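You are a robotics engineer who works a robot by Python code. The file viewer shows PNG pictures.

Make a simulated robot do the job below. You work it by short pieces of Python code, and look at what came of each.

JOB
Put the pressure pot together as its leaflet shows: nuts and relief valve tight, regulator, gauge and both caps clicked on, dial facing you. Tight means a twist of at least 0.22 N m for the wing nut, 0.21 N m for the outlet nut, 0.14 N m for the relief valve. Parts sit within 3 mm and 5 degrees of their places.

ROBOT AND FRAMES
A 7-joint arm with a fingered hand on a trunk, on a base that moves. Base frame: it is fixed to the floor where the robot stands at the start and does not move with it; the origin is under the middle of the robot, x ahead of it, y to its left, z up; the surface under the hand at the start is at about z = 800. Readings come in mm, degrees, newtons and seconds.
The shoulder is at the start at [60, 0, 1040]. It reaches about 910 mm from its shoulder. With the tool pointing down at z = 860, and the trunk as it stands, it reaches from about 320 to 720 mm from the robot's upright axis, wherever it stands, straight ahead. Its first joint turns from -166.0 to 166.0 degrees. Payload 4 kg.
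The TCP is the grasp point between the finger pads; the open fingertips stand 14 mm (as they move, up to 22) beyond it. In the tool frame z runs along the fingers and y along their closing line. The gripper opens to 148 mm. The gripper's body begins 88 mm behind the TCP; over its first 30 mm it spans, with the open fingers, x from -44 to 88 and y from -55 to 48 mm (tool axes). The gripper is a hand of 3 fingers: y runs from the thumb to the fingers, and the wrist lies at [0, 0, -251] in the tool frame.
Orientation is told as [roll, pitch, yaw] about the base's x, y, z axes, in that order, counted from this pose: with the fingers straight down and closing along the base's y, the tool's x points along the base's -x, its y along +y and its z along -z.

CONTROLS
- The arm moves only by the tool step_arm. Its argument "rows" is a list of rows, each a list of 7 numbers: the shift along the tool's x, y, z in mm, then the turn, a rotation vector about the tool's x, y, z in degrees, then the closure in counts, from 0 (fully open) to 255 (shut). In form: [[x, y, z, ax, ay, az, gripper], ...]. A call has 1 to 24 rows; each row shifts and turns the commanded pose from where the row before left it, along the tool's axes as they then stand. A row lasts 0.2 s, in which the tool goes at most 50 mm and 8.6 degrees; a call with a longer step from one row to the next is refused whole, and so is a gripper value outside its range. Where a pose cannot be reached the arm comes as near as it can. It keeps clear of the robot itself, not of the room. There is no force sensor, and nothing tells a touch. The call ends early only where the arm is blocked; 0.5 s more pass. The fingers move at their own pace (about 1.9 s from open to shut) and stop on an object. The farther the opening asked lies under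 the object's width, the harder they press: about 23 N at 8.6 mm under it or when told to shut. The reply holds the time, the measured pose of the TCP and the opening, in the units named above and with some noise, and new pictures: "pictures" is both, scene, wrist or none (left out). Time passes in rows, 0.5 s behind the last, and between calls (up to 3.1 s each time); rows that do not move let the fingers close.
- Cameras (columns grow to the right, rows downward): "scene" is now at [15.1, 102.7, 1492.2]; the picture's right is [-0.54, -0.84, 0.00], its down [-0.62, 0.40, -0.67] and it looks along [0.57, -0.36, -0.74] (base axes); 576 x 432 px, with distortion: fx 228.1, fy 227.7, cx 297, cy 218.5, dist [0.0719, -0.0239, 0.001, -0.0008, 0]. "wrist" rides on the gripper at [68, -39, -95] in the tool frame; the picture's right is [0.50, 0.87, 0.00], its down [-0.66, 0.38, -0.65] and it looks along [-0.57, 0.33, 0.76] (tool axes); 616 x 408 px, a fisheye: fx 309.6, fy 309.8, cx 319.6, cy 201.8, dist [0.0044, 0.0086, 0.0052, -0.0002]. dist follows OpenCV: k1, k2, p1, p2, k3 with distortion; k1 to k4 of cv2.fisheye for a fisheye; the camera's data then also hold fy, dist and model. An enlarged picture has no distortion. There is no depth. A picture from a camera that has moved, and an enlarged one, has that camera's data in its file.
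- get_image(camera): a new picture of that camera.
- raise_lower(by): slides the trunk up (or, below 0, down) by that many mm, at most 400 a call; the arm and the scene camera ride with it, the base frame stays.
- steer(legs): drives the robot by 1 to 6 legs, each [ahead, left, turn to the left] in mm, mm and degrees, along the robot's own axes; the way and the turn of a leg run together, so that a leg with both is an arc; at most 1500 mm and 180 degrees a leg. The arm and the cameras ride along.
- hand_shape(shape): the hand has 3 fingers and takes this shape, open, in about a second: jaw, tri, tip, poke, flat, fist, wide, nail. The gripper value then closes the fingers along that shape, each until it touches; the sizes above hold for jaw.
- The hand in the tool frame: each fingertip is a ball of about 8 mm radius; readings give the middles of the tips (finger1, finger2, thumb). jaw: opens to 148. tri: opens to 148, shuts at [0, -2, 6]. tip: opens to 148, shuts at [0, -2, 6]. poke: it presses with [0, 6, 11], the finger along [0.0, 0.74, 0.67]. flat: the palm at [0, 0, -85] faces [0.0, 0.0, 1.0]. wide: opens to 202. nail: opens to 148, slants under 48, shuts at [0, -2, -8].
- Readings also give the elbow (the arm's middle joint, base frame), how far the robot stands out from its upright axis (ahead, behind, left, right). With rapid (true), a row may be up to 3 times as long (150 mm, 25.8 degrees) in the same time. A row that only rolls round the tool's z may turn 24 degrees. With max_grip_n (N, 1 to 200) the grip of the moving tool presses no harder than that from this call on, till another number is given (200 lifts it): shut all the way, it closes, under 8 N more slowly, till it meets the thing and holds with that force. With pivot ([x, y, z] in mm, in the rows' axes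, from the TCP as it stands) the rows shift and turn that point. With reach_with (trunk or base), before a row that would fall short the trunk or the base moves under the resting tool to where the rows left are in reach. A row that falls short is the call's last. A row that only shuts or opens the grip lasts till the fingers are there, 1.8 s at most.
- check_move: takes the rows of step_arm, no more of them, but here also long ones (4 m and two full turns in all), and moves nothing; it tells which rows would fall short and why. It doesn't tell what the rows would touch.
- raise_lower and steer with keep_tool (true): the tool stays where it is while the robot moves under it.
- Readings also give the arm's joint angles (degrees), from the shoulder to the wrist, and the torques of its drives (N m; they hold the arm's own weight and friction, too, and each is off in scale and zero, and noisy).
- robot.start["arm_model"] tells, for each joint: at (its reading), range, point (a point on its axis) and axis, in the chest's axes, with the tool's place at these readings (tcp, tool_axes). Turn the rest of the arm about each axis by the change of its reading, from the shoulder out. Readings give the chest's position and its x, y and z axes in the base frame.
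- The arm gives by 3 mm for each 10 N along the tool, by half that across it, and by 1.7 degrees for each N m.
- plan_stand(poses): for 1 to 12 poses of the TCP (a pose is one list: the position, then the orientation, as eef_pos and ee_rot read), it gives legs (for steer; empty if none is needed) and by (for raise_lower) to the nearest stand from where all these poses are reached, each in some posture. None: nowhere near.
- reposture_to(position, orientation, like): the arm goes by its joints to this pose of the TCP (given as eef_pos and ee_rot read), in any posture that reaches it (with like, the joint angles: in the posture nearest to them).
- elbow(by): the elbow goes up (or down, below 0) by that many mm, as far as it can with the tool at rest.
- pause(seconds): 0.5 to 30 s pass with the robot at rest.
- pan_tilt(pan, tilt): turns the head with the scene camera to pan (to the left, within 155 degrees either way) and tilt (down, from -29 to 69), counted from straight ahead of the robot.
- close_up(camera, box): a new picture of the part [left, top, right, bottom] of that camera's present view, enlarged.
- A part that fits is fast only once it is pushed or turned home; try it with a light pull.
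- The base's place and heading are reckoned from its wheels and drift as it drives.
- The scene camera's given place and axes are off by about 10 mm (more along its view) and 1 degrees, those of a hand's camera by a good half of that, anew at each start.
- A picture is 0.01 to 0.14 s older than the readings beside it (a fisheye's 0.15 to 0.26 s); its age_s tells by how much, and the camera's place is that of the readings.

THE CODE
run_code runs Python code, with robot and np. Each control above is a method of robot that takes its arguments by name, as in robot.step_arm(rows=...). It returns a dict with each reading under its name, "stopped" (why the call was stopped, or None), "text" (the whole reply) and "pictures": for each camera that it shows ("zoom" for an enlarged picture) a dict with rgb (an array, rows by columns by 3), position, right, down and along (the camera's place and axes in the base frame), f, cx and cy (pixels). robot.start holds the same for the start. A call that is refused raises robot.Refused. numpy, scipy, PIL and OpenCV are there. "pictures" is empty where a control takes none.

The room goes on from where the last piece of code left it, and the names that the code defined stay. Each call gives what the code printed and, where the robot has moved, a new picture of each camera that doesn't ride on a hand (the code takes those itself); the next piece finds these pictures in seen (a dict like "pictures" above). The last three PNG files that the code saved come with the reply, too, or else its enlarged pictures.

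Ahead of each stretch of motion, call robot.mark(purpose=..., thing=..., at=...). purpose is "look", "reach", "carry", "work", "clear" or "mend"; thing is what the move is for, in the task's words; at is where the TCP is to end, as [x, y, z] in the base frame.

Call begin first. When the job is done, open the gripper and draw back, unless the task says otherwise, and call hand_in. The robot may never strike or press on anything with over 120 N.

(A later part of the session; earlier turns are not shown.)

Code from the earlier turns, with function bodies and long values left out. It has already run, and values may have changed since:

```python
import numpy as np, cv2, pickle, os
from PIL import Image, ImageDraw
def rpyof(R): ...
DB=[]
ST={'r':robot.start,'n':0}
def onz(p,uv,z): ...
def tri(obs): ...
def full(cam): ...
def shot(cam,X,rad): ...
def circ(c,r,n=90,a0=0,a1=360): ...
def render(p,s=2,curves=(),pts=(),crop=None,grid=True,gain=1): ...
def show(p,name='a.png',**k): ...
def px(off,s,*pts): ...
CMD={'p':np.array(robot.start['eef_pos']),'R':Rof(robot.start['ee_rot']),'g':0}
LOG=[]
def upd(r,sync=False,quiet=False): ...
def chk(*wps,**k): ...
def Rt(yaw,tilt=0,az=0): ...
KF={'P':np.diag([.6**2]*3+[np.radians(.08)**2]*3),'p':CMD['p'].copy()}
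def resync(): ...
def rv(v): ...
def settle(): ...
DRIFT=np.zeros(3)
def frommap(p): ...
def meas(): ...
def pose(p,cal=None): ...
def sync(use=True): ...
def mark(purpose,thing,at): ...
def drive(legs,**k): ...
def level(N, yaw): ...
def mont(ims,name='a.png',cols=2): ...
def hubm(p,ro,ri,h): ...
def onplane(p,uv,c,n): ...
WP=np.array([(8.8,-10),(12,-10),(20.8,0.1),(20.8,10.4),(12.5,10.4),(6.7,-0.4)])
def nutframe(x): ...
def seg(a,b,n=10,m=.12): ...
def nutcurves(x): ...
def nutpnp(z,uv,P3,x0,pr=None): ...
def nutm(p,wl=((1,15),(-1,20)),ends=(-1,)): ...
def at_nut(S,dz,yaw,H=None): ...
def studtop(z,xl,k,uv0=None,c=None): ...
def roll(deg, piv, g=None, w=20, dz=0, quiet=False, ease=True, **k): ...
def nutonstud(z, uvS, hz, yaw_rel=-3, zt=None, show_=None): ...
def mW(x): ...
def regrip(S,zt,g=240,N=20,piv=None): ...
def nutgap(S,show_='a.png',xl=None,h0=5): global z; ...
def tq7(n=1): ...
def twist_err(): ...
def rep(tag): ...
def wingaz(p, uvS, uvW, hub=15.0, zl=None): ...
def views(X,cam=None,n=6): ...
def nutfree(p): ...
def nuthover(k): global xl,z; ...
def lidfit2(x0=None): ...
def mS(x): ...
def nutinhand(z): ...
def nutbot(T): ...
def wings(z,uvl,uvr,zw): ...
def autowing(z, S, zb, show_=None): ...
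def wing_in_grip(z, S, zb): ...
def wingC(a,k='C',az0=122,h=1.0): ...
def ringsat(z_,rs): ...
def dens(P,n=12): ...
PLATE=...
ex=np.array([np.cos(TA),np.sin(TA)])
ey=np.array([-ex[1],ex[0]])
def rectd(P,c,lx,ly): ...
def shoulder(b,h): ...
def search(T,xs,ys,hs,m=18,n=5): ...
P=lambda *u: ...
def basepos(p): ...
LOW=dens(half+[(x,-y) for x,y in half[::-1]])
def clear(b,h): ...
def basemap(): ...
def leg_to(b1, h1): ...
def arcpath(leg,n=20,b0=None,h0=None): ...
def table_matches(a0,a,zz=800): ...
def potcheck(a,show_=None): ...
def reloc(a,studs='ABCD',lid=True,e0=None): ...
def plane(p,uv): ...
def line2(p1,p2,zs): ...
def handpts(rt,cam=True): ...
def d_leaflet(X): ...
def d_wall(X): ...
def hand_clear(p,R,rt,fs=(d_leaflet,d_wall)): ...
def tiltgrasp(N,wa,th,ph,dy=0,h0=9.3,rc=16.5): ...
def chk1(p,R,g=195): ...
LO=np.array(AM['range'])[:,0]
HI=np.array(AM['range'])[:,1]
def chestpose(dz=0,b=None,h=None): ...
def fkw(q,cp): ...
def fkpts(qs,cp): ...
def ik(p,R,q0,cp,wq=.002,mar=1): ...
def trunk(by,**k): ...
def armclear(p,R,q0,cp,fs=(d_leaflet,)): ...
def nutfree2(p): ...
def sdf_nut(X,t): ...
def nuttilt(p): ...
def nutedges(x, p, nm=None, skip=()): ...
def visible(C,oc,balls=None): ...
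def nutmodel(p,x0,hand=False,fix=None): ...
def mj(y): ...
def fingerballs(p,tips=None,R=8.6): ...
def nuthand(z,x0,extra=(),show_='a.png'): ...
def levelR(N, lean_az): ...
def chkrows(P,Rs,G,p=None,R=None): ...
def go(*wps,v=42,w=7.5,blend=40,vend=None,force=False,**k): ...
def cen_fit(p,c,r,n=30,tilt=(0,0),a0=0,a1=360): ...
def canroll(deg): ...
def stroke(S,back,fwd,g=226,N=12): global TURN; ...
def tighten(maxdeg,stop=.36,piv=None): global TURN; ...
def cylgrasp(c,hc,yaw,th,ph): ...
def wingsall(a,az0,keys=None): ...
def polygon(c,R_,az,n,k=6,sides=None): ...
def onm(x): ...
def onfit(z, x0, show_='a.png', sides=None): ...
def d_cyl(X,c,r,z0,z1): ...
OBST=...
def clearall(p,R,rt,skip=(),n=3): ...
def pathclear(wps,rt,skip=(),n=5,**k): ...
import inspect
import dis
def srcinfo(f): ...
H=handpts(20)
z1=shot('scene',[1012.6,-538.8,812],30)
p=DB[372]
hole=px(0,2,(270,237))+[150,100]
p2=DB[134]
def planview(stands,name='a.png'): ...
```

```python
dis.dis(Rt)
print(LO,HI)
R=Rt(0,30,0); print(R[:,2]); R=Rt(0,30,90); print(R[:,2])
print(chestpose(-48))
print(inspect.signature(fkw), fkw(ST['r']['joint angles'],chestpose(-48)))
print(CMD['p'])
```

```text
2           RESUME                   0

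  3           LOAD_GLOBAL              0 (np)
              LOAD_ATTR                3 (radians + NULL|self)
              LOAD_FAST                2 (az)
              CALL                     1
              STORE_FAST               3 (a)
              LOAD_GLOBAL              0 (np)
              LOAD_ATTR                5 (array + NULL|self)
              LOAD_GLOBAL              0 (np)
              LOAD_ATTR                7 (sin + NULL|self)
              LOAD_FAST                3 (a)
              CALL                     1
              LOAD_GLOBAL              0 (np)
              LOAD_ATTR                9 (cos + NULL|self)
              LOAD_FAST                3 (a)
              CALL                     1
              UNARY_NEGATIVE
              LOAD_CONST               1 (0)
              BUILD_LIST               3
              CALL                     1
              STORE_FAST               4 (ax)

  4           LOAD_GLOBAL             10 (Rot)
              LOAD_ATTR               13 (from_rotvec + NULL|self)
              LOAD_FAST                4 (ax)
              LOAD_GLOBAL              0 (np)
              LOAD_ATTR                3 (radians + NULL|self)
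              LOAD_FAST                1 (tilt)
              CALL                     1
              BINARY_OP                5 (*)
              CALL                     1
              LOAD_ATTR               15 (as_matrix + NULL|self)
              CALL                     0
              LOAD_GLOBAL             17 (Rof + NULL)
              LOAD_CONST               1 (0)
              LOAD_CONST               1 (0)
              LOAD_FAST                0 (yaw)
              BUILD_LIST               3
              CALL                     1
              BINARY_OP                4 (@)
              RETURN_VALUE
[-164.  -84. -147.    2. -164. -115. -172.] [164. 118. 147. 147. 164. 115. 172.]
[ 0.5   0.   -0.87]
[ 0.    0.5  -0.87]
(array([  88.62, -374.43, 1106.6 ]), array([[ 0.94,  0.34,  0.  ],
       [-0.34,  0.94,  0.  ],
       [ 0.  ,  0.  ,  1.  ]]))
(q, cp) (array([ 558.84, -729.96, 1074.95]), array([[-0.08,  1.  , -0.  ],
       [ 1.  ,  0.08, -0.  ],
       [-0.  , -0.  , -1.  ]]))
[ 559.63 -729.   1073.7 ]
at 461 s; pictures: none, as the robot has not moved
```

```python
N4=np.array([1012.3,-539.3]); WA4=59.
OBST['red']=([942.6,-587.4],18,800,833); OBST['relief']=([949,-681.6],12,800,836)
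def pinchpose(N,th,ph,h0=9.3,rc=16.0,z0=800,roll_=0):
    R=Rt(ph+90+roll_,th,ph); rt=rc/np.cos(np.radians(30))
    cen=np.array([0,rt*.5,6.]); return np.r_[N,z0+h0]-R@cen,R
cp=chestpose(-50,np.array([178,-395.]),-40)
qn=np.array([-164,-80,-40,20,-20,50,-100.]); qp=np.array([-20,90,0,20,0,50,0.])
for th in (40,44,48,52,56):
    for ph in (10,16,22,28,34):
        p,R=pinchpose(N4,th,ph)
        out=[]
        for q0 in (np.array([120,-80,-140,20,-20,50,-100.]),np.array([-160,-80,-140,20,-20,50,-100.]),qp):
            q,e=ik(p,R,q0,cp)[:2]; out.append(round(float(e),1))
        w=p-251*R[:,2]; print(th,ph,'d',round(np.linalg.norm(w-np.r_[shoulder(np.array([178,-395.]),-40)[:2],1104.8])),out,clearall(p,R,19,n=3),np.round(q))
```

```text
053447553788, 'table': 0.8050019985447534} [-22.  94.   4.  13.  43.  46. 110.]
48 34 d 679 [72.4, 111.8, 9.6] {'flange': 390.8342872666285, 'body': 415.27698923493955, 'foot': 425.57401533935956, 'knob': 489.0301217970041, 'wnA': 385.73700213742404, 'wnB': 482.1156789693754, 'wnC': 573.8328236403202, 'wnD': 493.4833007119987, 'G': 458.95356416996987, 'R': 532.5771703611315, 'V': 540.1191463433648, 'O': 459.3546858741418, 'pin': 570.947408552213, 'reg': 278.37434262819926, 'tube': 234.8113723919343, 'holder': 254.2027116307085, 'gauge': 258.8799282707429, 'blue': 415.03791984349306, 'onut': 431.1450991171804, 'red': 11.374320914599707, 'relief': 50.25116304883373, 'leaflet': 7.319254028779994, 'wall': 9.327260695499426, 'table': 0.8050019985447534} [-22.  94.   5.  13.  44.  48. 104.]
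52 10 d 624 [23.6, 102.4, 0.0] {'flange': 312.4067419902929, 'body': 336.44979031701587, 'foot': 356.0703396918976, 'knob': 411.1305341559997, 'wnA': 308.2076620443189, 'wnB': 402.02081368425826, 'wnC': 495.7033574420258, 'wnD': 420.3111699854777, 'G': 379.81243631465856, 'R': 453.43290494581777, 'V': 463.4976351266455, 'O': 383.26247851742517, 'pin': 495.3541000863096, 'reg': 240.0911035098681, 'tube': 209.27370190930384, 'holder': 226.24206806396586, 'gauge': 194.80291823640223, 'blue': 355.7524600354558, 'onut': 402.9992890640219, 'red': -8.551610162867117, 'relief': 68.84066130939937, 'leaflet': -9.971919400675574, 'wall': 20.904885040639428, 'table': 0.7932293722426493} [-23.  77.   8.  52.  76.  15.  83.]
52 16 d 634 [35.0, 101.9, 0.0] {'flange': 329.925675385486, 'body': 353.90637078782555, 'foot': 372.2039452300257, 'knob': 428.66008046134266, 'wnA': 325.49624092934977, 'wnB': 421.33407374177307, 'wnC': 513.3848044468663, 'wnD': 435.45942892321114, 'G': 398.11503356639844, 'R': 471.7490426168057, 'V': 480.2419360511286, 'O': 399.7604291161927, 'pin': 511.5903419241703, 'reg': 254.4661302127697, 'tube': 207.55622749489652, 'holder': 224.46092397791955, 'gauge': 204.8061007750535, 'blue': 364.36189524692963, 'onut': 412.2544483653255, 'red': -4.345951066996385, 'relief': 63.54152044526214, 'leaflet': -3.944734659793255, 'wall': 21.37996147152773, 'table': 0.7932293722426493} [-20.  79.  12.  47.  60.  20.  90.]
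52 22 d 645 [47.7, 102.7, 0.0] {'flange': 348.6554926828807, 'body': 372.5757097073098, 'foot': 389.5717551015942, 'knob': 447.3995685547805, 'wnA': 344.09502663752943, 'wnB': 441.3532612485654, 'wnC': 532.2141105077118, 'wnD': 452.2959783596759, 'G': 417.44172569771035, 'R': 491.0672573722452, 'V': 498.3556353075302, 'O': 417.71334184164454, 'pin': 529.2861252718795, 'reg': 262.50403175089633, 'tube': 209.61672170759113, 'holder': 226.0549375719197, 'gauge': 217.47347474166344, 'blue': 375.46642495358867, 'onut': 419.51015510683334, 'red': -0.19954091045956268, 'relief': 56.62768211331908, 'leaflet': 0.6438528207310128, 'wall': 22.002590356489257, 'table': 0.7932293722426493} [-21.  82.   8.  40.  58.  29.  92.]
52 28 d 659 [60.9, 104.9, 0.0] {'flange': 368.2726683631463, 'body': 392.13537591560333, 'foot': 407.6548034215534, 'knob': 467.0255655964444, 'wnA': 363.6439281068251, 'wnB': 461.79144526385505, 'wnC': 551.8898258066811, 'wnD': 470.486656032342, 'G': 437.47207436978204, 'R': 511.08374844126797, 'V': 517.518897348668, 'O': 436.77636040398266, 'pin': 548.1267832440611, 'reg': 269.55828490988165, 'tube': 215.3458495278174, 'holder': 230.95349748656656, 'gauge': 232.3448743838751, 'blue': 388.76321870897215, 'onut': 426.48063208553873, 'red': 4.779668041104561, 'relief': 49.73253538747775, 'leaflet': 3.988492308444904, 'wall': 22.765950043167173, 'table': 0.7932293722426493} [-19.  89.  15.  27.  43.  38.  98.]
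52 34 d 674 [74.1, 108.9, 6.6] {'flange': 388.47829194056953, 'body': 412.2871283318795, 'foot': 423.31750508958106, 'knob': 487.2392383867224, 'wnA': 383.8192660092935, 'wnB': 482.09713162205674, 'wnC': 572.1283092354936, 'wnD': 489.70943172566126, 'G': 457.9166862024553, 'R': 531.5187049389871, 'V': 537.4295099111658, 'O': 456.6285266535012, 'pin': 567.8107187230607, 'reg': 277.31216125915137, 'tube': 224.45562944370425, 'holder': 238.9478387810796, 'gauge': 248.96342029651873, 'blue': 403.92382104364407, 'onut': 431.1439365010354, 'red': 4.288616787282603, 'relief': 44.43537748672225, 'leaflet': 7.505596641647514, 'wall': 15.314427270979508, 'table': 0.7932293722426493} [-20.  95.   7.  13.  47.  48.  99.]
56 10 d 618 [29.3, 100.0, 0.0] {'flange': 305.8959034733709, 'body': 329.11295250954294, 'foot': 344.78485185305084, 'knob': 404.8220307078827, 'wnA': 301.69393645800136, 'wnB': 397.66969054681095, 'wnC': 489.5287275247608, 'wnD': 412.35277860784254, 'G': 374.2331067422714, 'R': 447.8660896351926, 'V': 456.5664380148915, 'O': 376.1501853978318, 'pin': 488.06776437606663, 'reg': 234.60923554996043, 'tube': 198.38496526803382, 'holder': 210.2760668311722, 'gauge': 180.25667681919776, 'blue': 341.11129838102244, 'onut': 398.7064243789803, 'red': -10.384127875602179, 'relief': 67.58713666691261, 'leaflet': -9.672096129827366, 'wall': 22.816814540318983, 'table': 0.04192410393932278} [-14.  79.  26.  56.  87.   8.  54.]
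56 16 d 627 [39.0, 99.4, 0.0] {'flange': 324.63370243822004, 'body': 347.8220395905291, 'foot': 362.2237861523212, 'knob': 423.56070733518845, 'wnA': 320.23951135418855, 'wnB': 418.2291524379648, 'wnC': 508.38881818622383, 'wnD': 428.5963720259769, 'G': 393.78507530344973, 'R': 467.4006737557272, 'V': 474.47038989604323, 'O': 393.83410087291435, 'pin': 505.4282666833368, 'reg': 250.55688111408216, 'tube': 196.4911081664814, 'holder': 208.2824908806972, 'gauge': 191.4167825021998, 'blue': 350.5294639009097, 'onut': 410.24247230748887, 'red': -9.104532741702489, 'relief': 62.00354400227931, 'leaflet': -3.5319938661641004, 'wall': 23.335780500342878, 'table': 0.04192410393932278} [-15.  80.  23.  51.  65.  16.  75.]
56 22 d 640 [50.8, 100.3, 0.0] {'flange': 344.6069066907197, 'body': 367.76794938309854, 'foot': 380.93438864503935, 'knob': 443.53418128782516, 'wnA': 340.1129217632842, 'wnB': 439.4801266337589, 'wnC': 528.4261317004291, 'wnD': 446.6011561101579, 'G': 414.36458922170823, 'R': 487.9491440332705, 'V': 493.787927146543, 'O': 413.0162422453943, 'pin': 524.303743247713, 'reg': 260.377585557385, 'tube': 198.76298771384873, 'holder': 210.06672368800204, 'gauge': 205.45044951364827, 'blue': 362.6403410759936, 'onut': 418.0821267979536, 'red': -3.93069677120293, 'relief': 53.10823640808793, 'leaflet': 0.7368008825139327, 'wall': 24.01593042152204, 'table': 0.04192410393932278} [-17.  82.  15.  44.  64.  27.  80.]
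56 28 d 654 [63.5, 102.5, 0.0] {'flange': 365.46779142132095, 'body': 388.6033210518557, 'foot': 400.5938919313074, 'knob': 464.3950214775752, 'wnA': 360.9268575669998, 'wnB': 461.12048606962924, 'wnC': 549.3172421498901, 'wnD': 466.0017096399025, 'G': 435.6304324769884, 'R': 509.1874647943537, 'V': 514.1733367159104, 'O': 433.32273026923446, 'pin': 544.3530715208111, 'reg': 268.053182631889, 'tube': 205.06602131155432, 'holder': 215.53876200555322, 'gauge': 221.80473740821708, 'blue': 377.0921761501068, 'onut': 426.35457396155766, 'red': -1.1203198467927074, 'relief': 45.27538751409971, 'leaflet': 4.099755049918372, 'wall': 24.849812438989648, 'table': 0.04192410393932278} [-17.  88.  16.  32.  53.  36.  87.]
56 34 d 670 [76.6, 106.8, 4.3] {'flange': 386.8989793521022, 'body': 410.01096438871156, 'foot': 419.2708845367305, 'knob': 485.82603870304354, 'wnA': 382.33860160480253, 'wnB': 482.405899267794, 'wnC': 570.7607610446645, 'wnD': 486.4501385840854, 'G': 457.27828441672983, 'R': 530.8203191439493, 'V': 535.3035650917625, 'O': 454.41026556723494, 'pin': 565.25270220148, 'reg': 276.4247555757806, 'tube': 215.04934268208575, 'holder': 224.43501620177364, 'gauge': 239.94961874853925, 'blue': 393.5095936189335, 'onut': 431.14803532079395, 'red': -2.2688184678799193, 'relief': 39.05092930266648, 'leaflet': 7.633955044932634, 'wall': 21.10133958755197, 'table': 0.04192410393932278} [-20.  96.   8.  13.  53.  48.  94.]
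at 461 s; pictures: none, as the robot has not moved
```

```python
p2=DB[134]
print('nut in 134',onz(p2,px(0,1.5,(322,663)),812.1), tri([(DB[372],hole[0]),(p2,px(0,1.5,(322,663))[0])]))
print('block bottom',onz(p2,px(0,1.5,(645,5),(600,250),(553,530)),800))
print('ex,ey',ex,ey)
B0=np.array([812,-55.5]); corners=[B0-432*ey[:2], B0-432*ey[:2]+216*ex[:2]]; print(corners)
cs=[np.array([[*corners[0],800],[*corners[1],800],[*corners[1],890],[*corners[0],890],[*corners[0],800]])]
show(p2,'a.png',s=1.5,curves=cs+[circ([1012.3,-539.3,812.1],9)])
def cl3(p,R,rt):
    d=clearall(p,R,rt); return {k:round(d[k],1) for k in ('red','leaflet','wall','table')}
SH=np.r_[shoulder(np.array([178,-395.]),-40)[:2],1104.8]
for th in (42,45,48,51):
    for ph in (20,24,28,32):
        p,R=pinchpose(N4,th,ph)
        q,e=ik(p,R,qp,cp)[:2]
        print(th,ph,'d',round(np.linalg.norm(p-251*R[:,2]-SH)),round(float(e),1),'j4',round(q[3]),cl3(p,R,18),cl3(p,R,24))
```

```text
nut in 134 [[1023.71 -539.81  812.1 ]] (array([1008.2 , -537.99,  815.53]), [0.09, 0.09])
block bottom [[ 798.06 -484.7   800.  ]
 [ 874.24 -491.75  800.  ]
 [ 997.27 -502.44  800.  ]]
ex,ey [ 1.   -0.09] [0.09 1.  ]
[array([ 772.1 , -485.65]), array([ 987.17, -505.61])]
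42 20 d 661 0.0 j4 23 {'red': 8.5, 'leaflet': -1.2, 'wall': 15.4, 'table': 1.2} {'red': 8.4, 'leaflet': -3.9, 'wall': 11.4, 'table': -0.8}
42 24 d 668 2.7 j4 13 {'red': 12.3, 'leaflet': 1.9, 'wall': 14.3, 'table': 1.2} {'red': 12.2, 'leaflet': -1.6, 'wall': 12.2, 'table': -0.8}
42 28 d 675 7.5 j4 13 {'red': 15.5, 'leaflet': 4.0, 'wall': 8.5, 'table': 1.2} {'red': 15.6, 'leaflet': 0.9, 'wall': 8.5, 'table': -0.8}
42 32 d 684 12.7 j4 13 {'red': 19.2, 'leaflet': 6.2, 'wall': 2.8, 'table': 1.2} {'red': 19.4, 'leaflet': 3.4, 'wall': 2.8, 'table': -0.8}
45 20 d 654 0.0 j4 32 {'red': 6.0, 'leaflet': -0.6, 'wall': 17.4, 'table': 1.2} {'red': 5.8, 'leaflet': -3.8, 'wall': 13.6, 'table': -1.0}
45 24 d 661 0.0 j4 22 {'red': 9.0, 'leaflet': 2.0, 'wall': 18.1, 'table': 1.2} {'red': 8.9, 'leaflet': -1.5, 'wall': 14.4, 'table': -1.0}
45 28 d 670 3.8 j4 13 {'red': 12.5, 'leaflet': 4.2, 'wall': 13.6, 'table': 1.2} {'red': 12.6, 'leaflet': 1.0, 'wall': 13.6, 'table': -1.0}
45 32 d 678 9.4 j4 13 {'red': 16.4, 'leaflet': 6.4, 'wall': 7.7, 'table': 1.2} {'red': 16.6, 'leaflet': 3.6, 'wall': 7.7, 'table': -1.0}
48 20 d 648 0.0 j4 38 {'red': 2.6, 'leaflet': -0.1, 'wall': 19.5, 'table': 1.2} {'red': 2.4, 'leaflet': -3.8, 'wall': 15.9, 'table': -1.1}
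48 24 d 656 0.0 j4 30 {'red': 5.8, 'leaflet': 2.2, 'wall': 20.1, 'table': 1.2} {'red': 5.8, 'leaflet': -1.4, 'wall': 16.5, 'table': -1.1}
48 28 d 664 0.4 j4 13 {'red': 9.6, 'leaflet': 4.4, 'wall': 18.6, 'table': 1.2} {'red': 9.8, 'leaflet': 1.1, 'wall': 17.3, 'table': -1.1}
48 32 d 674 6.5 j4 13 {'red': 11.4, 'leaflet': 6.6, 'wall': 12.4, 'table': 1.2} {'red': 11.4, 'leaflet': 3.7, 'wall': 12.4, 'table': -1.1}
51 20 d 643 0.0 j4 42 {'red': -0.8, 'leaflet': 0.2, 'wall': 21.6, 'table': 1.2} {'red': -0.9, 'leaflet': -3.7, 'wall': 18.2, 'table': -1.1}
51 24 d 651 0.0 j4 35 {'red': 2.7, 'leaflet': 2.3, 'wall': 22.1, 'table': 1.2} {'red': 2.9, 'leaflet': -1.3, 'wall': 18.8, 'table': -1.1}
51 28 d 660 0.0 j4 25 {'red': 6.4, 'leaflet': 4.5, 'wall': 22.6, 'table': 1.2} {'red': 6.4, 'leaflet': 1.2, 'wall': 19.5, 'table': -1.1}
51 32 d 670 4.0 j4 13 {'red': 6.1, 'leaflet': 6.8, 'wall': 17.0, 'table': 1.2} {'red': 6.1, 'leaflet': 3.8, 'wall': 17.0, 'table': -1.1}
at 461 s; pictures: a.png
```

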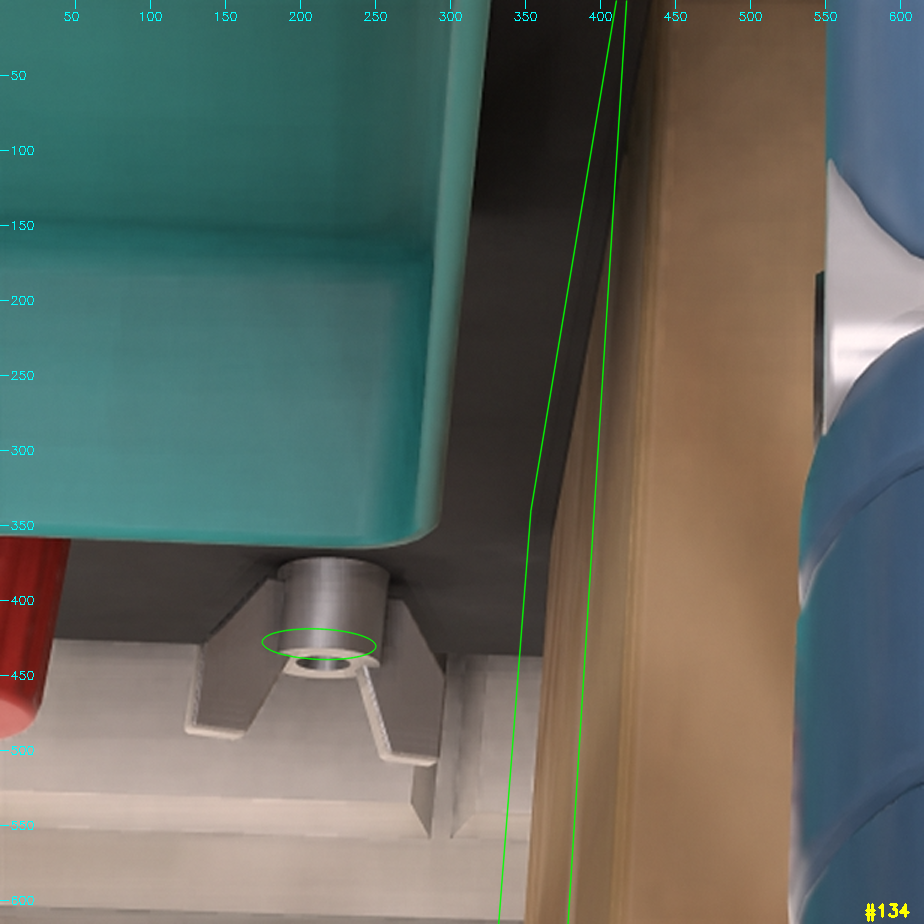

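```python
Q=np.array([l['joint angles'] for l in LOG]); print(Q.min(0),Q.max(0))
for i in range(0,len(Q),8): print(i,Q[i],np.round(LOG[i]['eef_pos']),LOG[i]['chest position'])
p,R=pinchpose(N4,48,26); wr=p-251*R[:,2]; print(wr)
for h in range(-65,-5,5):
    best=None
    for y in range(-420,-360,2):
        for x in range(200,140,-2):
            c=clear(np.array([x,y],float),h)
            if c[0]>8 and c[2]>10:
                d=np.linalg.norm(np.r_[shoulder(np.array([x,y],float),h)[:2],1104.8]-wr)
                if best is None or d<best[0]: best=(round(d,1),x,y,np.round(c))
                break
    print(h,best)
```

```text
[-153.2  -84.8 -143.5   27.8  -92.3   30.1 -171.4] [-21.1  75.2 -46.4 144.2  48.1  90.7 170.4]
0 [-53.2 -22.9 -55.5 102.9 -18.7  90.6 -90.2] [ 340. -121. 1260.] [1.0, 0.4, 1155.4]
8 [-26.   71.1 -46.4  35.9  44.4  80.7 -29.7] [892.  90. 974.] [192.4, -59.8, 1154.8]
16 [-147.1  -50.  -121.1  110.4  -55.    53.7   30. ] [681.  18. 930.] [192.6, -60.6, 1152.5]
24 [-71.5 -48.1 -93.1 138.3 -61.2  58.3  -3.7] [ 485. -245.  972.] [192.5, -60.7, 1152.4]
32 [-67.4 -46.2 -82.6 133.8 -52.1  65.6  -8.3] [ 494. -242. 1027.] [192.5, -60.7, 1152.2]
40 [-69.3 -64.2 -75.5 134.6 -61.8  81.4   1. ] [ 486. -245. 1029.] [192.7, -60.6, 1154.7]
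48 [ -86.   -72.7 -117.7   94.9  -72.8   62.3  -70.1] [ 544. -461.  847.] [192.4, -60.4, 1154.4]
56 [ -81.9  -52.3 -102.9  119.6  -59.7   63.   -47.6] [ 545. -315.  974.] [192.5, -60.5, 1154.4]
64 [ -92.   -73.5 -127.9   82.7  -64.5   56.9  -21.7] [ 546. -508.  814.] [192.4, -60.4, 1154.4]
72 [ -57.3  -35.2 -103.   138.7  -51.4   45.7  -10.1] [ 416. -305.  965.] [192.4, -60.4, 1154.4]
80 [ -94.4  -79.5 -120.    66.9  -67.2   67.7  -80.7] [ 566. -556.  840.] [193.7, -59.9, 1156.9]
88 [-91.9 -38.6 -98.8 130.2 -49.   54.9 -30.3] [ 559. -185.  998.] [192.4, -60.8, 1154.8]
96 [ -91.6  -81.5 -119.9   61.7  -68.3   65.9  -87.8] [ 536. -605.  832.] [192.4, -60.9, 1154.8]
104 [ -94.1  -36.5 -103.   137.2  -48.7   48.5  -18.3] [ 426. -178.  966.] [93.3, -79.4, 1153.8]
112 [ -87.2  -72.9 -119.8  107.5  -80.2   57.2  -95.3] [ 446. -409.  816.] [93.6, -79.5, 1154.3]
120 [ -88.7  -63.2  -83.1  139.4  -67.1   74.1 -155.6] [ 424. -175.  985.] [92.9, -78.6, 1156.1]
128 [-112.6  -11.6 -128.4  139.3  -16.2   34.6  154.8] [ 424. -176.  983.] [93.8, -80.4, 1154.7]
136 [-115.   -10.8 -131.1  139.5  -14.8   34.2  153.4] [ 423. -176.  984.] [94.3, -80.3, 1155.0]
144 [ -89.5  -67.2  -82.4  139.4  -69.2   77.6 -154.3] [ 424. -176.  982.] [93.8, -80.6, 1155.7]
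152 [-115.5  -10.9 -132.   139.7  -14.5   33.8  168.9] [ 423. -175.  981.] [93.6, -80.2, 1155.4]
160 [ -94.3  -22.5 -105.1  138.9  -34.8   40.3   69.3] [ 428. -172.  985.] [93.9, -80.3, 1155.3]
168 [-109.4  -12.4 -124.8  139.   -17.6   35.   138.8] [ 427. -174.  984.] [93.6, -78.7, 1155.3]
176 [-112.8  -11.4 -128.8  139.1  -15.4   34.7  158.7] [ 426. -175.  984.] [93.6, -79.0, 1155.3]
184 [-104.6  -13.8 -119.   140.3  -20.9   35.1  118.2] [ 419. -170.  982.] [91.8, -80.4, 1154.8]
192 [ -74.9  -77.  -121.    84.5  -71.9   61.2  -71.7] [ 331. -580.  818.] [92.2, -79.9, 1154.2]
200 [ -97.2  -68.6  -94.7  103.7  -70.    80.6 -165.9] [ 544. -320.  984.] [93.0, -78.8, 1155.8]
208 [ -96.9  -70.   -93.3  103.9  -71.3   82.  -165.2] [ 543. -320.  986.] [94.0, -80.0, 1155.5]
216 [-115.8  -37.2 -136.1  103.8  -32.2   52.3  170.4] [ 542. -321.  983.] [94.7, -79.5, 1155.5]
224 [ -97.3  -70.5  -93.5  104.1  -71.7   82.1 -166.6] [ 545. -317.  982.] [93.3, -79.9, 1155.2]
232 [-100.1  -48.4 -104.2   96.3  -48.7   75.3  -29.7] [ 722.   56. 1062.] [224.1, -98.0, 1155.5]
240 [-122.8  -68.2 -140.3   68.8  -77.2   46.2   12. ] [986. -14. 834.] [260.3, -98.3, 1104.9]
248 [ -34.8  -67.5  -82.3  122.1  -45.    84.4 -141.6] [ 561. -187.  990.] [259.6, -98.7, 1106.9]
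256 [ -30.4    0.  -102.4  135.9    0.2   44.   166.6] [ 560. -185.  986.] [259.6, -98.6, 1107.2]
264 [ -28.7  -42.8  -80.6  135.8  -48.2   63.4 -143.1] [ 558. -185.  983.] [259.6, -98.4, 1107.2]
272 [ -37.    -1.7 -108.2  136.4   -2.5   43.3  129.6] [ 558. -185.  981.] [258.2, -98.0, 1107.4]
280 [-28.7  -3.9 -99.4 136.2  -5.7  43.6   8. ] [ 557. -188.  981.] [258.7, -98.3, 1107.3]
288 [ -35.8   -1.6 -106.8  136.7   -2.2   43.1  125. ] [ 556. -182.  980.] [258.9, -97.6, 1107.4]
296 [-129.1  -84.6 -121.2   36.3  -66.    61.5  -12.2] [1010.   63.  822.] [258.9, -98.5, 1107.8]
304 [-124.9  -50.1 -108.8   72.2  -46.8   87.9  -15.5] [ 701. -157. 1074.] [112.1, -134.0, 1106.4]
[ 846.2  -620.31  988.13]
-65 (np.float64(668.0), 186, -394, array([ 10., 203.,  10., 221.]))
-60 (np.float64(661.8), 188, -396, array([ 10., 212.,  11., 220.]))
-55 (np.float64(671.9), 170, -410, array([ 33., 238.,  11., 228.]))
-50 (np.float64(663.7), 182, -386, array([  9., 210.,  11., 229.]))
-45 (np.float64(655.8), 184, -398, array([ 10., 222.,  11., 222.]))
-40 (np.float64(656.6), 182, -394, array([  8., 227.,  11., 231.]))
-35 (np.float64(660.4), 176, -394, array([ 11., 242.,  10., 237.]))
-30 (np.float64(665.9), 170, -390, array([ 10., 250.,  10., 247.]))
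-25 (np.float64(673.1), 162, -388, array([ 11., 254.,  10., 260.]))
-20 (np.float64(679.6), 156, -384, array([ 11., 257.,  11., 271.]))
-15 (np.float64(671.6), 162, -392, array([  8., 268.,  12., 266.]))
-10 (np.float64(675.3), 158, -394, array([ 10., 284.,  10., 275.]))
at 461 s; pictures: none, as the robot has not moved
```

```python
F2=(np.array([183.,-397.]),-44.)
print(clear(*F2))
l3=leg_to(*F2); print(l3)
for b,h in arcpath(l3,n=8): print(np.round(b),round(h),np.round(clear(b,h)))
cp2=chestpose(-48,*F2)
q0=np.array(ST['r']['joint angles'])
qs,e=ik(CMD['p'],CMD['R'],q0+[-10,15,10,20,10,-10,0],cp2)[:2]; print('start',qs,e)
def jl(q0,q1,cp,n=11,pr=True):
    P0=fkw(q0,cp)[0];P1=fkw(q1,cp)[0];u=(P1-P0)/np.linalg.norm(P1-P0);mx=0
    for t in np.linspace(0,1,n):
        p,R=fkw(q0+t*(q1-q0),cp); d=p-P0; dev=np.linalg.norm(d-u*np.clip(d@u,0,np.linalg.norm(P1-P0))); mx=max(mx,dev)
        if pr:
            c=clearall(p,R,24); k=min(c,key=c.get); print('  ',round(t,1),np.round(p),np.round(R[:,2],2),round(dev),k,round(c[k]))
    return mx
for E,RE in [((800,-660,1080),Rt(116,48,26)),((760,-700,1100),Rt(100,30,0)),((880,-620,1020),Rt(116,48,26))]:
    for g in ([-30,40,-20,90,30,30,90.],[-60,50,-60,90,70,50,70.],[0,40,10,90,40,30,100.]):
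        q1,e=ik(np.array(E,float),RE,np.array(g),cp2)[:2]; print(E,np.round(q1),round(e,1),round(jl(qs,q1,cp2,pr=False)))
```

```text
(np.float64(9.6687363609675), np.float64(222.35329379860235), np.float64(11.310525002596057), np.float64(224.7177644188333))
[92.64619224335202, 31.179129456267944, -23.904863413434835]
[ 103. -375.] -24 [ 57. 276.  66. 315.]
[ 116. -377.] -27 [ 47. 266.  58. 300.]
[ 130. -379.] -30 [ 40. 260.  50. 284.]
[ 144. -383.] -34 [ 32. 253.  42. 270.]
[ 157. -387.] -37 [ 24. 243.  32. 256.]
[ 170. -391.] -41 [ 18. 231.  22. 241.]
[ 183. -397.] -44 [ 10. 222.  11. 225.]
start [-130.26  -37.34 -102.86   96.7   -37.56   77.16  -14.66] 1.1052889032425792e-05
(800, -660, 1080) [-12.  32.  -7.  88.  61.  54.  81.] 0.0 199
(800, -660, 1080) [-41.  42. -52.  88.  85.  73.  75.] 0.0 192
(800, -660, 1080) [ 6. 33. 20. 88. 46. 45. 89.] 0.0 206
(760, -700, 1100) [-29.  26. -25.  87.  37.  49. 115.] 0.0 184
(760, -700, 1100) [-55.  41. -69.  87.  67.  66. 100.] 0.0 167
(760, -700, 1100) [-11.  24.   1.  87.  22.  45. 125.] 0.0 199
(880, -620, 1020) [-15.  44.   1.  78.  60.  44.  85.] 0.0 239
(880, -620, 1020) [-41.  51. -43.  78.  89.  64.  79.] 0.0 235
(880, -620, 1020) [-3. 45. 20. 78. 43. 37. 94.] 0.0 244
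at 461 s; pictures: none, as the robot has not moved
```

```python
E,RE=np.array([770,-680,1080.]),Rt(110,40,15)
for g in ([-30,40,-20,90,30,30,90.],[-45,45,-45,90,60,50,80.]):
    q1,e=ik(E,RE,np.array(g),cp2)[:2]; print(q1,e); jl(qs,q1,cp2)
p,R=pinchpose(N4,48,26)
for g in ([-21,85,10,35,50,35,95.],[-30,85,-30,35,80,50,70.]):
    q,e=ik(p,R,np.array(g),cp2)[:2]; print(q,e, np.round(fkpts(q,cp2)))
```

```text
[-17.93  26.2  -13.39  92.82  53.25  47.41  90.49] 6.579108645691457e-05
   0.0 [ 560. -729. 1074.] [-0.01 -0.   -1.  ] 0 tube 58
   0.1 [ 563. -719. 1136.] [ 0.15  0.01 -0.99] 62 tube 115
   0.2 [ 570. -701. 1188.] [ 0.28 -0.01 -0.96] 117 tube 157
   0.3 [ 584. -678. 1226.] [ 0.37 -0.03 -0.93] 158 tube 192
   0.4 [ 606. -654. 1247.] [ 0.44 -0.04 -0.9 ] 183 tube 216
   0.5 [ 635. -634. 1250.] [ 0.48 -0.03 -0.88] 189 tube 221
   0.6 [ 668. -623. 1235.] [ 0.5  -0.01 -0.87] 176 tube 211
   0.7 [ 702. -622. 1206.] [ 0.52  0.02 -0.86] 146 tube 190
   0.8 [ 731. -632. 1167.] [ 0.54  0.07 -0.84] 104 tube 170
   0.9 [ 754. -652. 1124.] [ 0.57  0.12 -0.81] 54 tube 151
   1.0 [ 770. -680. 1080.] [ 0.62  0.17 -0.77] 0 tube 142
[-39.61  32.09 -44.33  92.82  69.27  58.34  82.99] 2.0974637019202236e-05
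   0.0 [ 560. -729. 1074.] [-0.01 -0.   -1.  ] 0 tube 58
   0.1 [ 559. -714. 1126.] [ 0.11  0.03 -0.99] 55 tube 105
   0.2 [ 564. -693. 1171.] [ 0.22  0.05 -0.97] 103 tube 142
   0.3 [ 577. -668. 1205.] [ 0.3   0.06 -0.95] 141 tube 173
   0.4 [ 597. -645. 1225.] [ 0.37  0.07 -0.93] 167 tube 193
   0.5 [ 625. -625. 1231.] [ 0.42  0.08 -0.9 ] 177 tube 200
   0.6 [ 657. -614. 1223.] [ 0.46  0.09 -0.88] 171 tube 196
   0.7 [ 692. -612. 1202.] [ 0.5   0.12 -0.86] 149 tube 184
   0.8 [ 724. -623. 1170.] [ 0.53  0.14 -0.83] 112 tube 170
   0.9 [ 752. -646. 1128.] [ 0.57  0.16 -0.8 ] 61 tube 154
   1.0 [ 770. -680. 1080.] [ 0.62  0.17 -0.77] 0 tube 142
[-26.3   86.2    5.51  29.16  46.91  37.39 103.54] 0.000113489019148825 [[ 226. -439.  945.]
 [ 226. -439. 1107.]
 [ 322. -469. 1114.]
 [ 549. -538. 1093.]
 [ 654. -570. 1082.]
 [ 846. -620.  988.]
 [ 893. -597.  941.]]
[-34.35  87.77 -27.54  29.15  83.53  45.12  98.15] 0.00018623918824608427 [[ 226. -439.  945.]
 [ 226. -439. 1107.]
 [ 326. -456. 1111.]
 [ 556. -512. 1088.]
 [ 662. -539. 1075.]
 [ 846. -620.  988.]
 [ 893. -597.  941.]]
at 461 s; pictures: none, as the robot has not moved
```

```python
r=drive([[float(v) for v in l3]],keep_tool=True)
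resync(); CMD['p'],CMD['R']=meas(); KF['p']=CMD['p'].copy()
a=full('scene'); show(a,'a.png',s=2.5)
print(r['text'])
```

```text
base (map) [ 183.1  -396.98    0.  ] -43.898851679559726 None
t 464.6 pos [ 559.63 -729.87 1074.3 ] rot [ -0.3   -0.1  -85.13] err [ 0.01 -0.87  0.6 ] [-0.   0.   0.1] gap 37.4 g 190 
  q [-128.8, -42.5, -96.9, 96.4, -42.9, 80.9, -10.7] tq [0.07, 11.65, 5.41, -5.36, 0.0, 0.09, -0.05] 
  tips [[24.4, 13.0, 5.7], [-23.2, 12.4, 6.4], [0.4, -27.1, 5.6]] chest [181.3, -396.3, 1106.0] 
clock: 464.6
eef_pos: [558.0, -729.0, 1074.3]
ee_rot: [-0.3, -0.1, -85.1]
finger_gap: 37.4
shape: tri
fingertips: [[24.4, 13.0, 5.7], [-23.2, 12.4, 6.4], [0.4, -27.1, 5.6]]
joint angles: [-128.8, -42.5, -96.9, 96.4, -42.9, 80.9, -10.7]
joint torques: [0.07, 11.65, 5.41, -5.36, 0.0, 0.09, -0.05]
elbow: [239.1, -670.3, 1352.8]
trunk travel left (down, up): [-542.0, 48.0]
robot x, y, heading: [181.1, -396.4, -44.0]
stands out: [569.0, 311.0, 310.0, 300.0]
chest position: [181.3, -396.3, 1106.0]
chest axes: [[0.7209, -0.693, -0.0001], [0.693, 0.7209, 0.0002], [-0.0001, -0.0002, 1.0]]
head pan, tilt: [-32.7, 47.6]
at 465 s; pictures: scene, a.png
```

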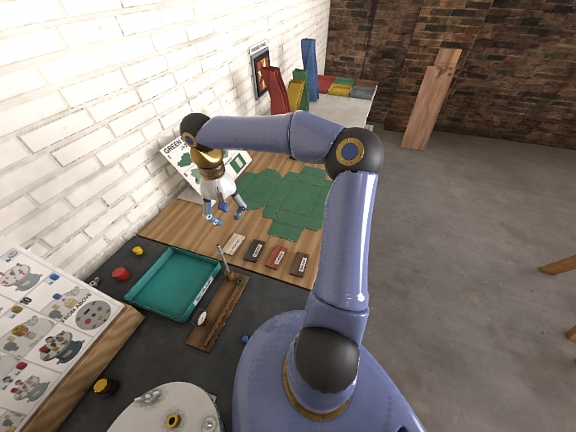

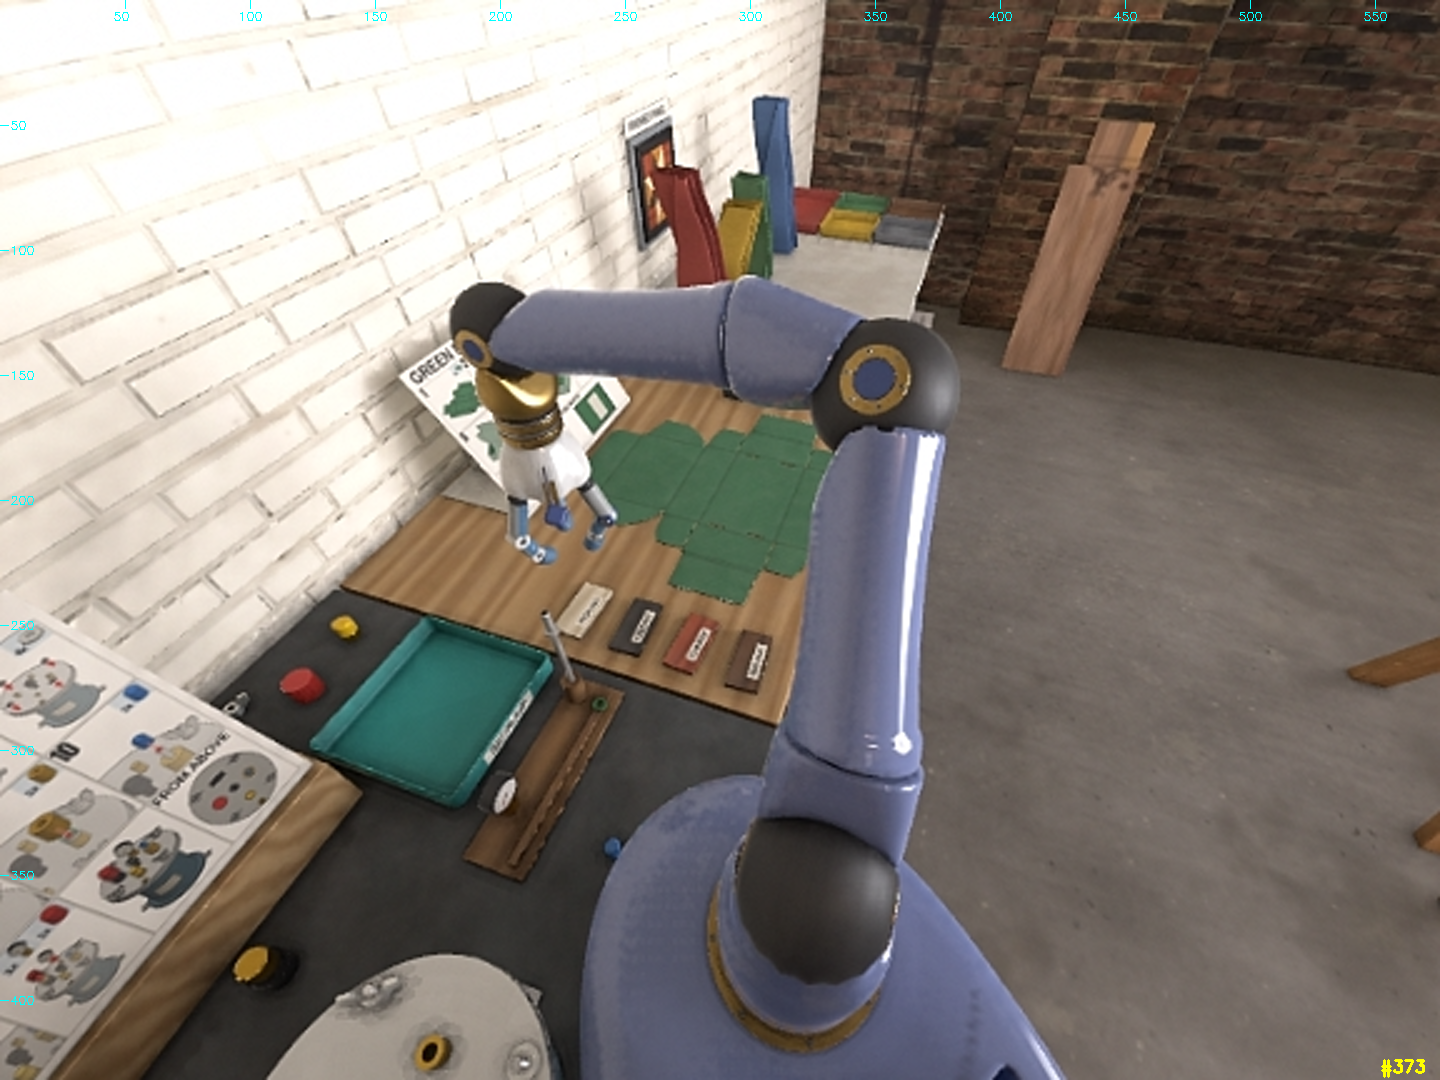

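```python
zp=shot('scene',[480,-305,975],100)
print(reloc(zp,studs='AD',lid=False)); print(DRIFT,basemap())
cp2=chestpose(-48.6)
q0=np.array(ST['r']['joint angles'])
q1,e=ik(E,RE,np.array([-22,28,-18,92,55,50,90.]),cp2)[:2]; print(q1,e,jl(q0,q1,cp2,pr=False))
def repost(p,R,like):
    po=frommap(p); Ro=rv([0,0,-DRIFT[2]])@R
    r=robot.reposture_to(position=[float(v) for v in po],orientation=[float(v) for v in rpyof(Ro)],like=[float(v) for v in like])
    CMD['p']=np.array(p,float); CMD['R']=R.copy(); KF['p']=CMD['p'].copy(); KF['P']=np.diag([.5**2]*3+[np.radians(.1)**2]*3)
    upd(r); return r
p,R=pinchpose(N4,48,26); mark('reach','wing nut',p)
r=repost(E,RE,q1)
```

```text
fit [ 1.97 -1.37 -0.  ] n 58 of 60 med 0.09 px in 0.97
<function reloc.<locals>.m at 0x7fb8dd730a40>
[ 1.97 -1.37 -0.  ] (array([ 183.27, -397.67]), np.float64(-43.869778459785785))
[-21.5   26.52 -18.32  92.93  55.69  48.81  89.2 ] 7.377518538999329e-06 197.91954640942836
t 467.9 pos [ 769.77 -679.77 1079.1 ] rot [-39.7   2.9 108.8] err [-0.23  0.23 -0.9 ] [ 0.23  0.28 -0.04] gap 37.4 g 190 
  q [-22.1, 26.8, -19.2, 92.5, 55.8, 49.4, 89.5] tq [0.48, -14.11, -1.32, -6.72, 0.42, 0.01, 0.01] 
  tips [[24.4, 13.0, 5.7], [-23.2, 12.4, 6.4], [0.4, -27.1, 5.6]] chest [181.5, -395.9, 1106.2]
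at 468 s; pictures: scene, 935_zoom.png
```

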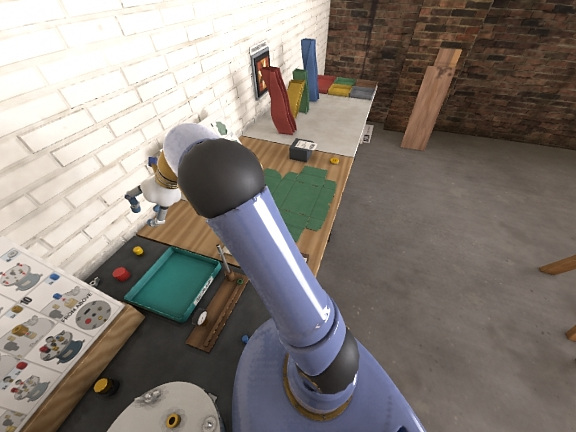

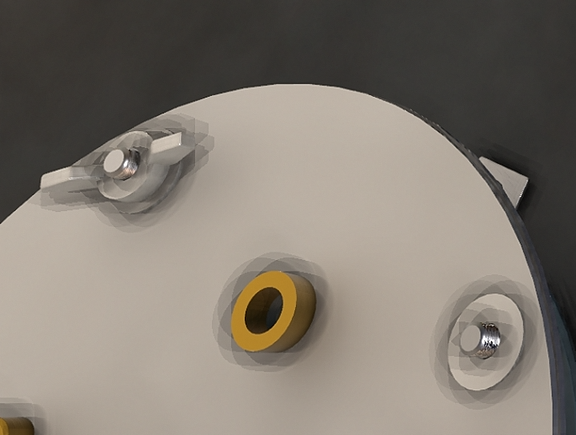

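```python
sync()
w0=full('wrist'); z0=shot('wrist',[990,-555,812],80)
cs=[np.array([[*corners[0],800],[*corners[1],800],[*corners[1],890],[*corners[0],890],[*corners[0],800]])]
x4=np.array([1012.3,-539.3,812.1,0,0,59.])
mont([render(w0,s=1.5),render(z0,s=1.3,curves=cs+nutcurves(x4)+[circ([942.6,-587.4,833],18)])],'a.png')
p,R=pinchpose(N4,48,26)
pre=p-55*R[:,2]+[0,-4,8]; print(pre,cl3(pre,R,24))
wps=[(pre-60*R[:,2]+[0,-10,10],R,203),(pre,R,203)]
print(pathclear(wps,25)); chk(*wps)
```

```text
[ 977.11 -560.46  864.98] {'red': 17.2, 'leaflet': 25.1, 'wall': 51.5, 'table': 43.7}
10 [(17.1, 'red'), (24.5, 'leaflet'), (43.4, 'table'), (48.6, 'relief'), (50.9, 'wall')]
[(17.1, 'red'), (24.5, 'leaflet'), (43.4, 'table'), (48.6, 'relief'), (50.9, 'wall')]
10 rows: every row is in reach
fingertips at the last pose, as now bent (base frame): [[982.0, -583.0, 852.0], [961.0, -541.0, 852.0], [996.0, -550.0, 881.0]]
at 468 s; pictures: scene, a.png
```

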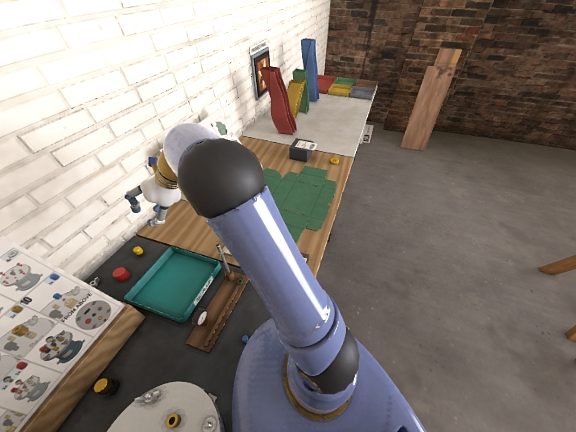

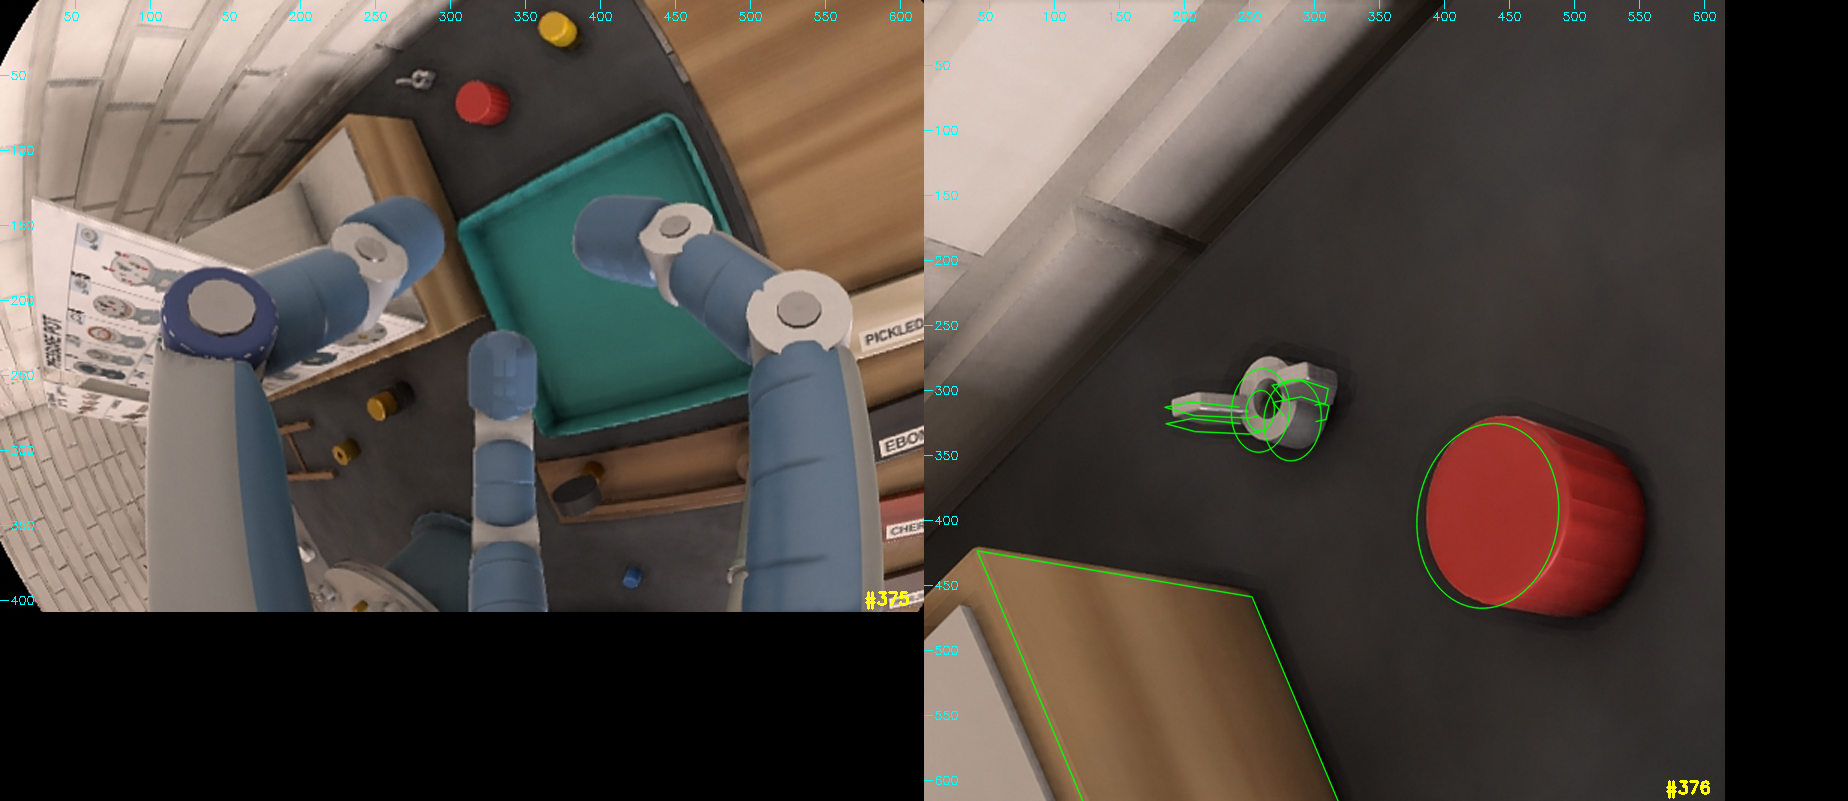

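```python
go(*wps,v=36,vend=5); settle(); sync()
w1=full('wrist'); z1=shot('wrist',[1012.3,-541,812],45)
mont([render(w1,s=1.5,curves=cs),render(z1,s=1.3,curves=cs+nutcurves(x4))],'a.png')
```

```text
t 470.5 pos [ 978.37 -561.67  865.3 ] rot [-48.    0.1 115.8] err [ 1.25 -1.21  0.32] [-0.09 -0.04 -0.2 ] gap 28.3 g 203 
  q [-27.0, 70.6, -5.2, 53.7, 69.4, 37.9, 85.9] tq [0.69, -22.31, 0.01, -6.71, 0.51, 0.03, -0.02] 
  tips [[19.4, 11.4, 6.0], [-19.8, 12.3, 4.9], [-0.5, -22.8, 5.8]] chest [181.7, -395.9, 1106.2]
at 471 s; pictures: scene, a.png
```

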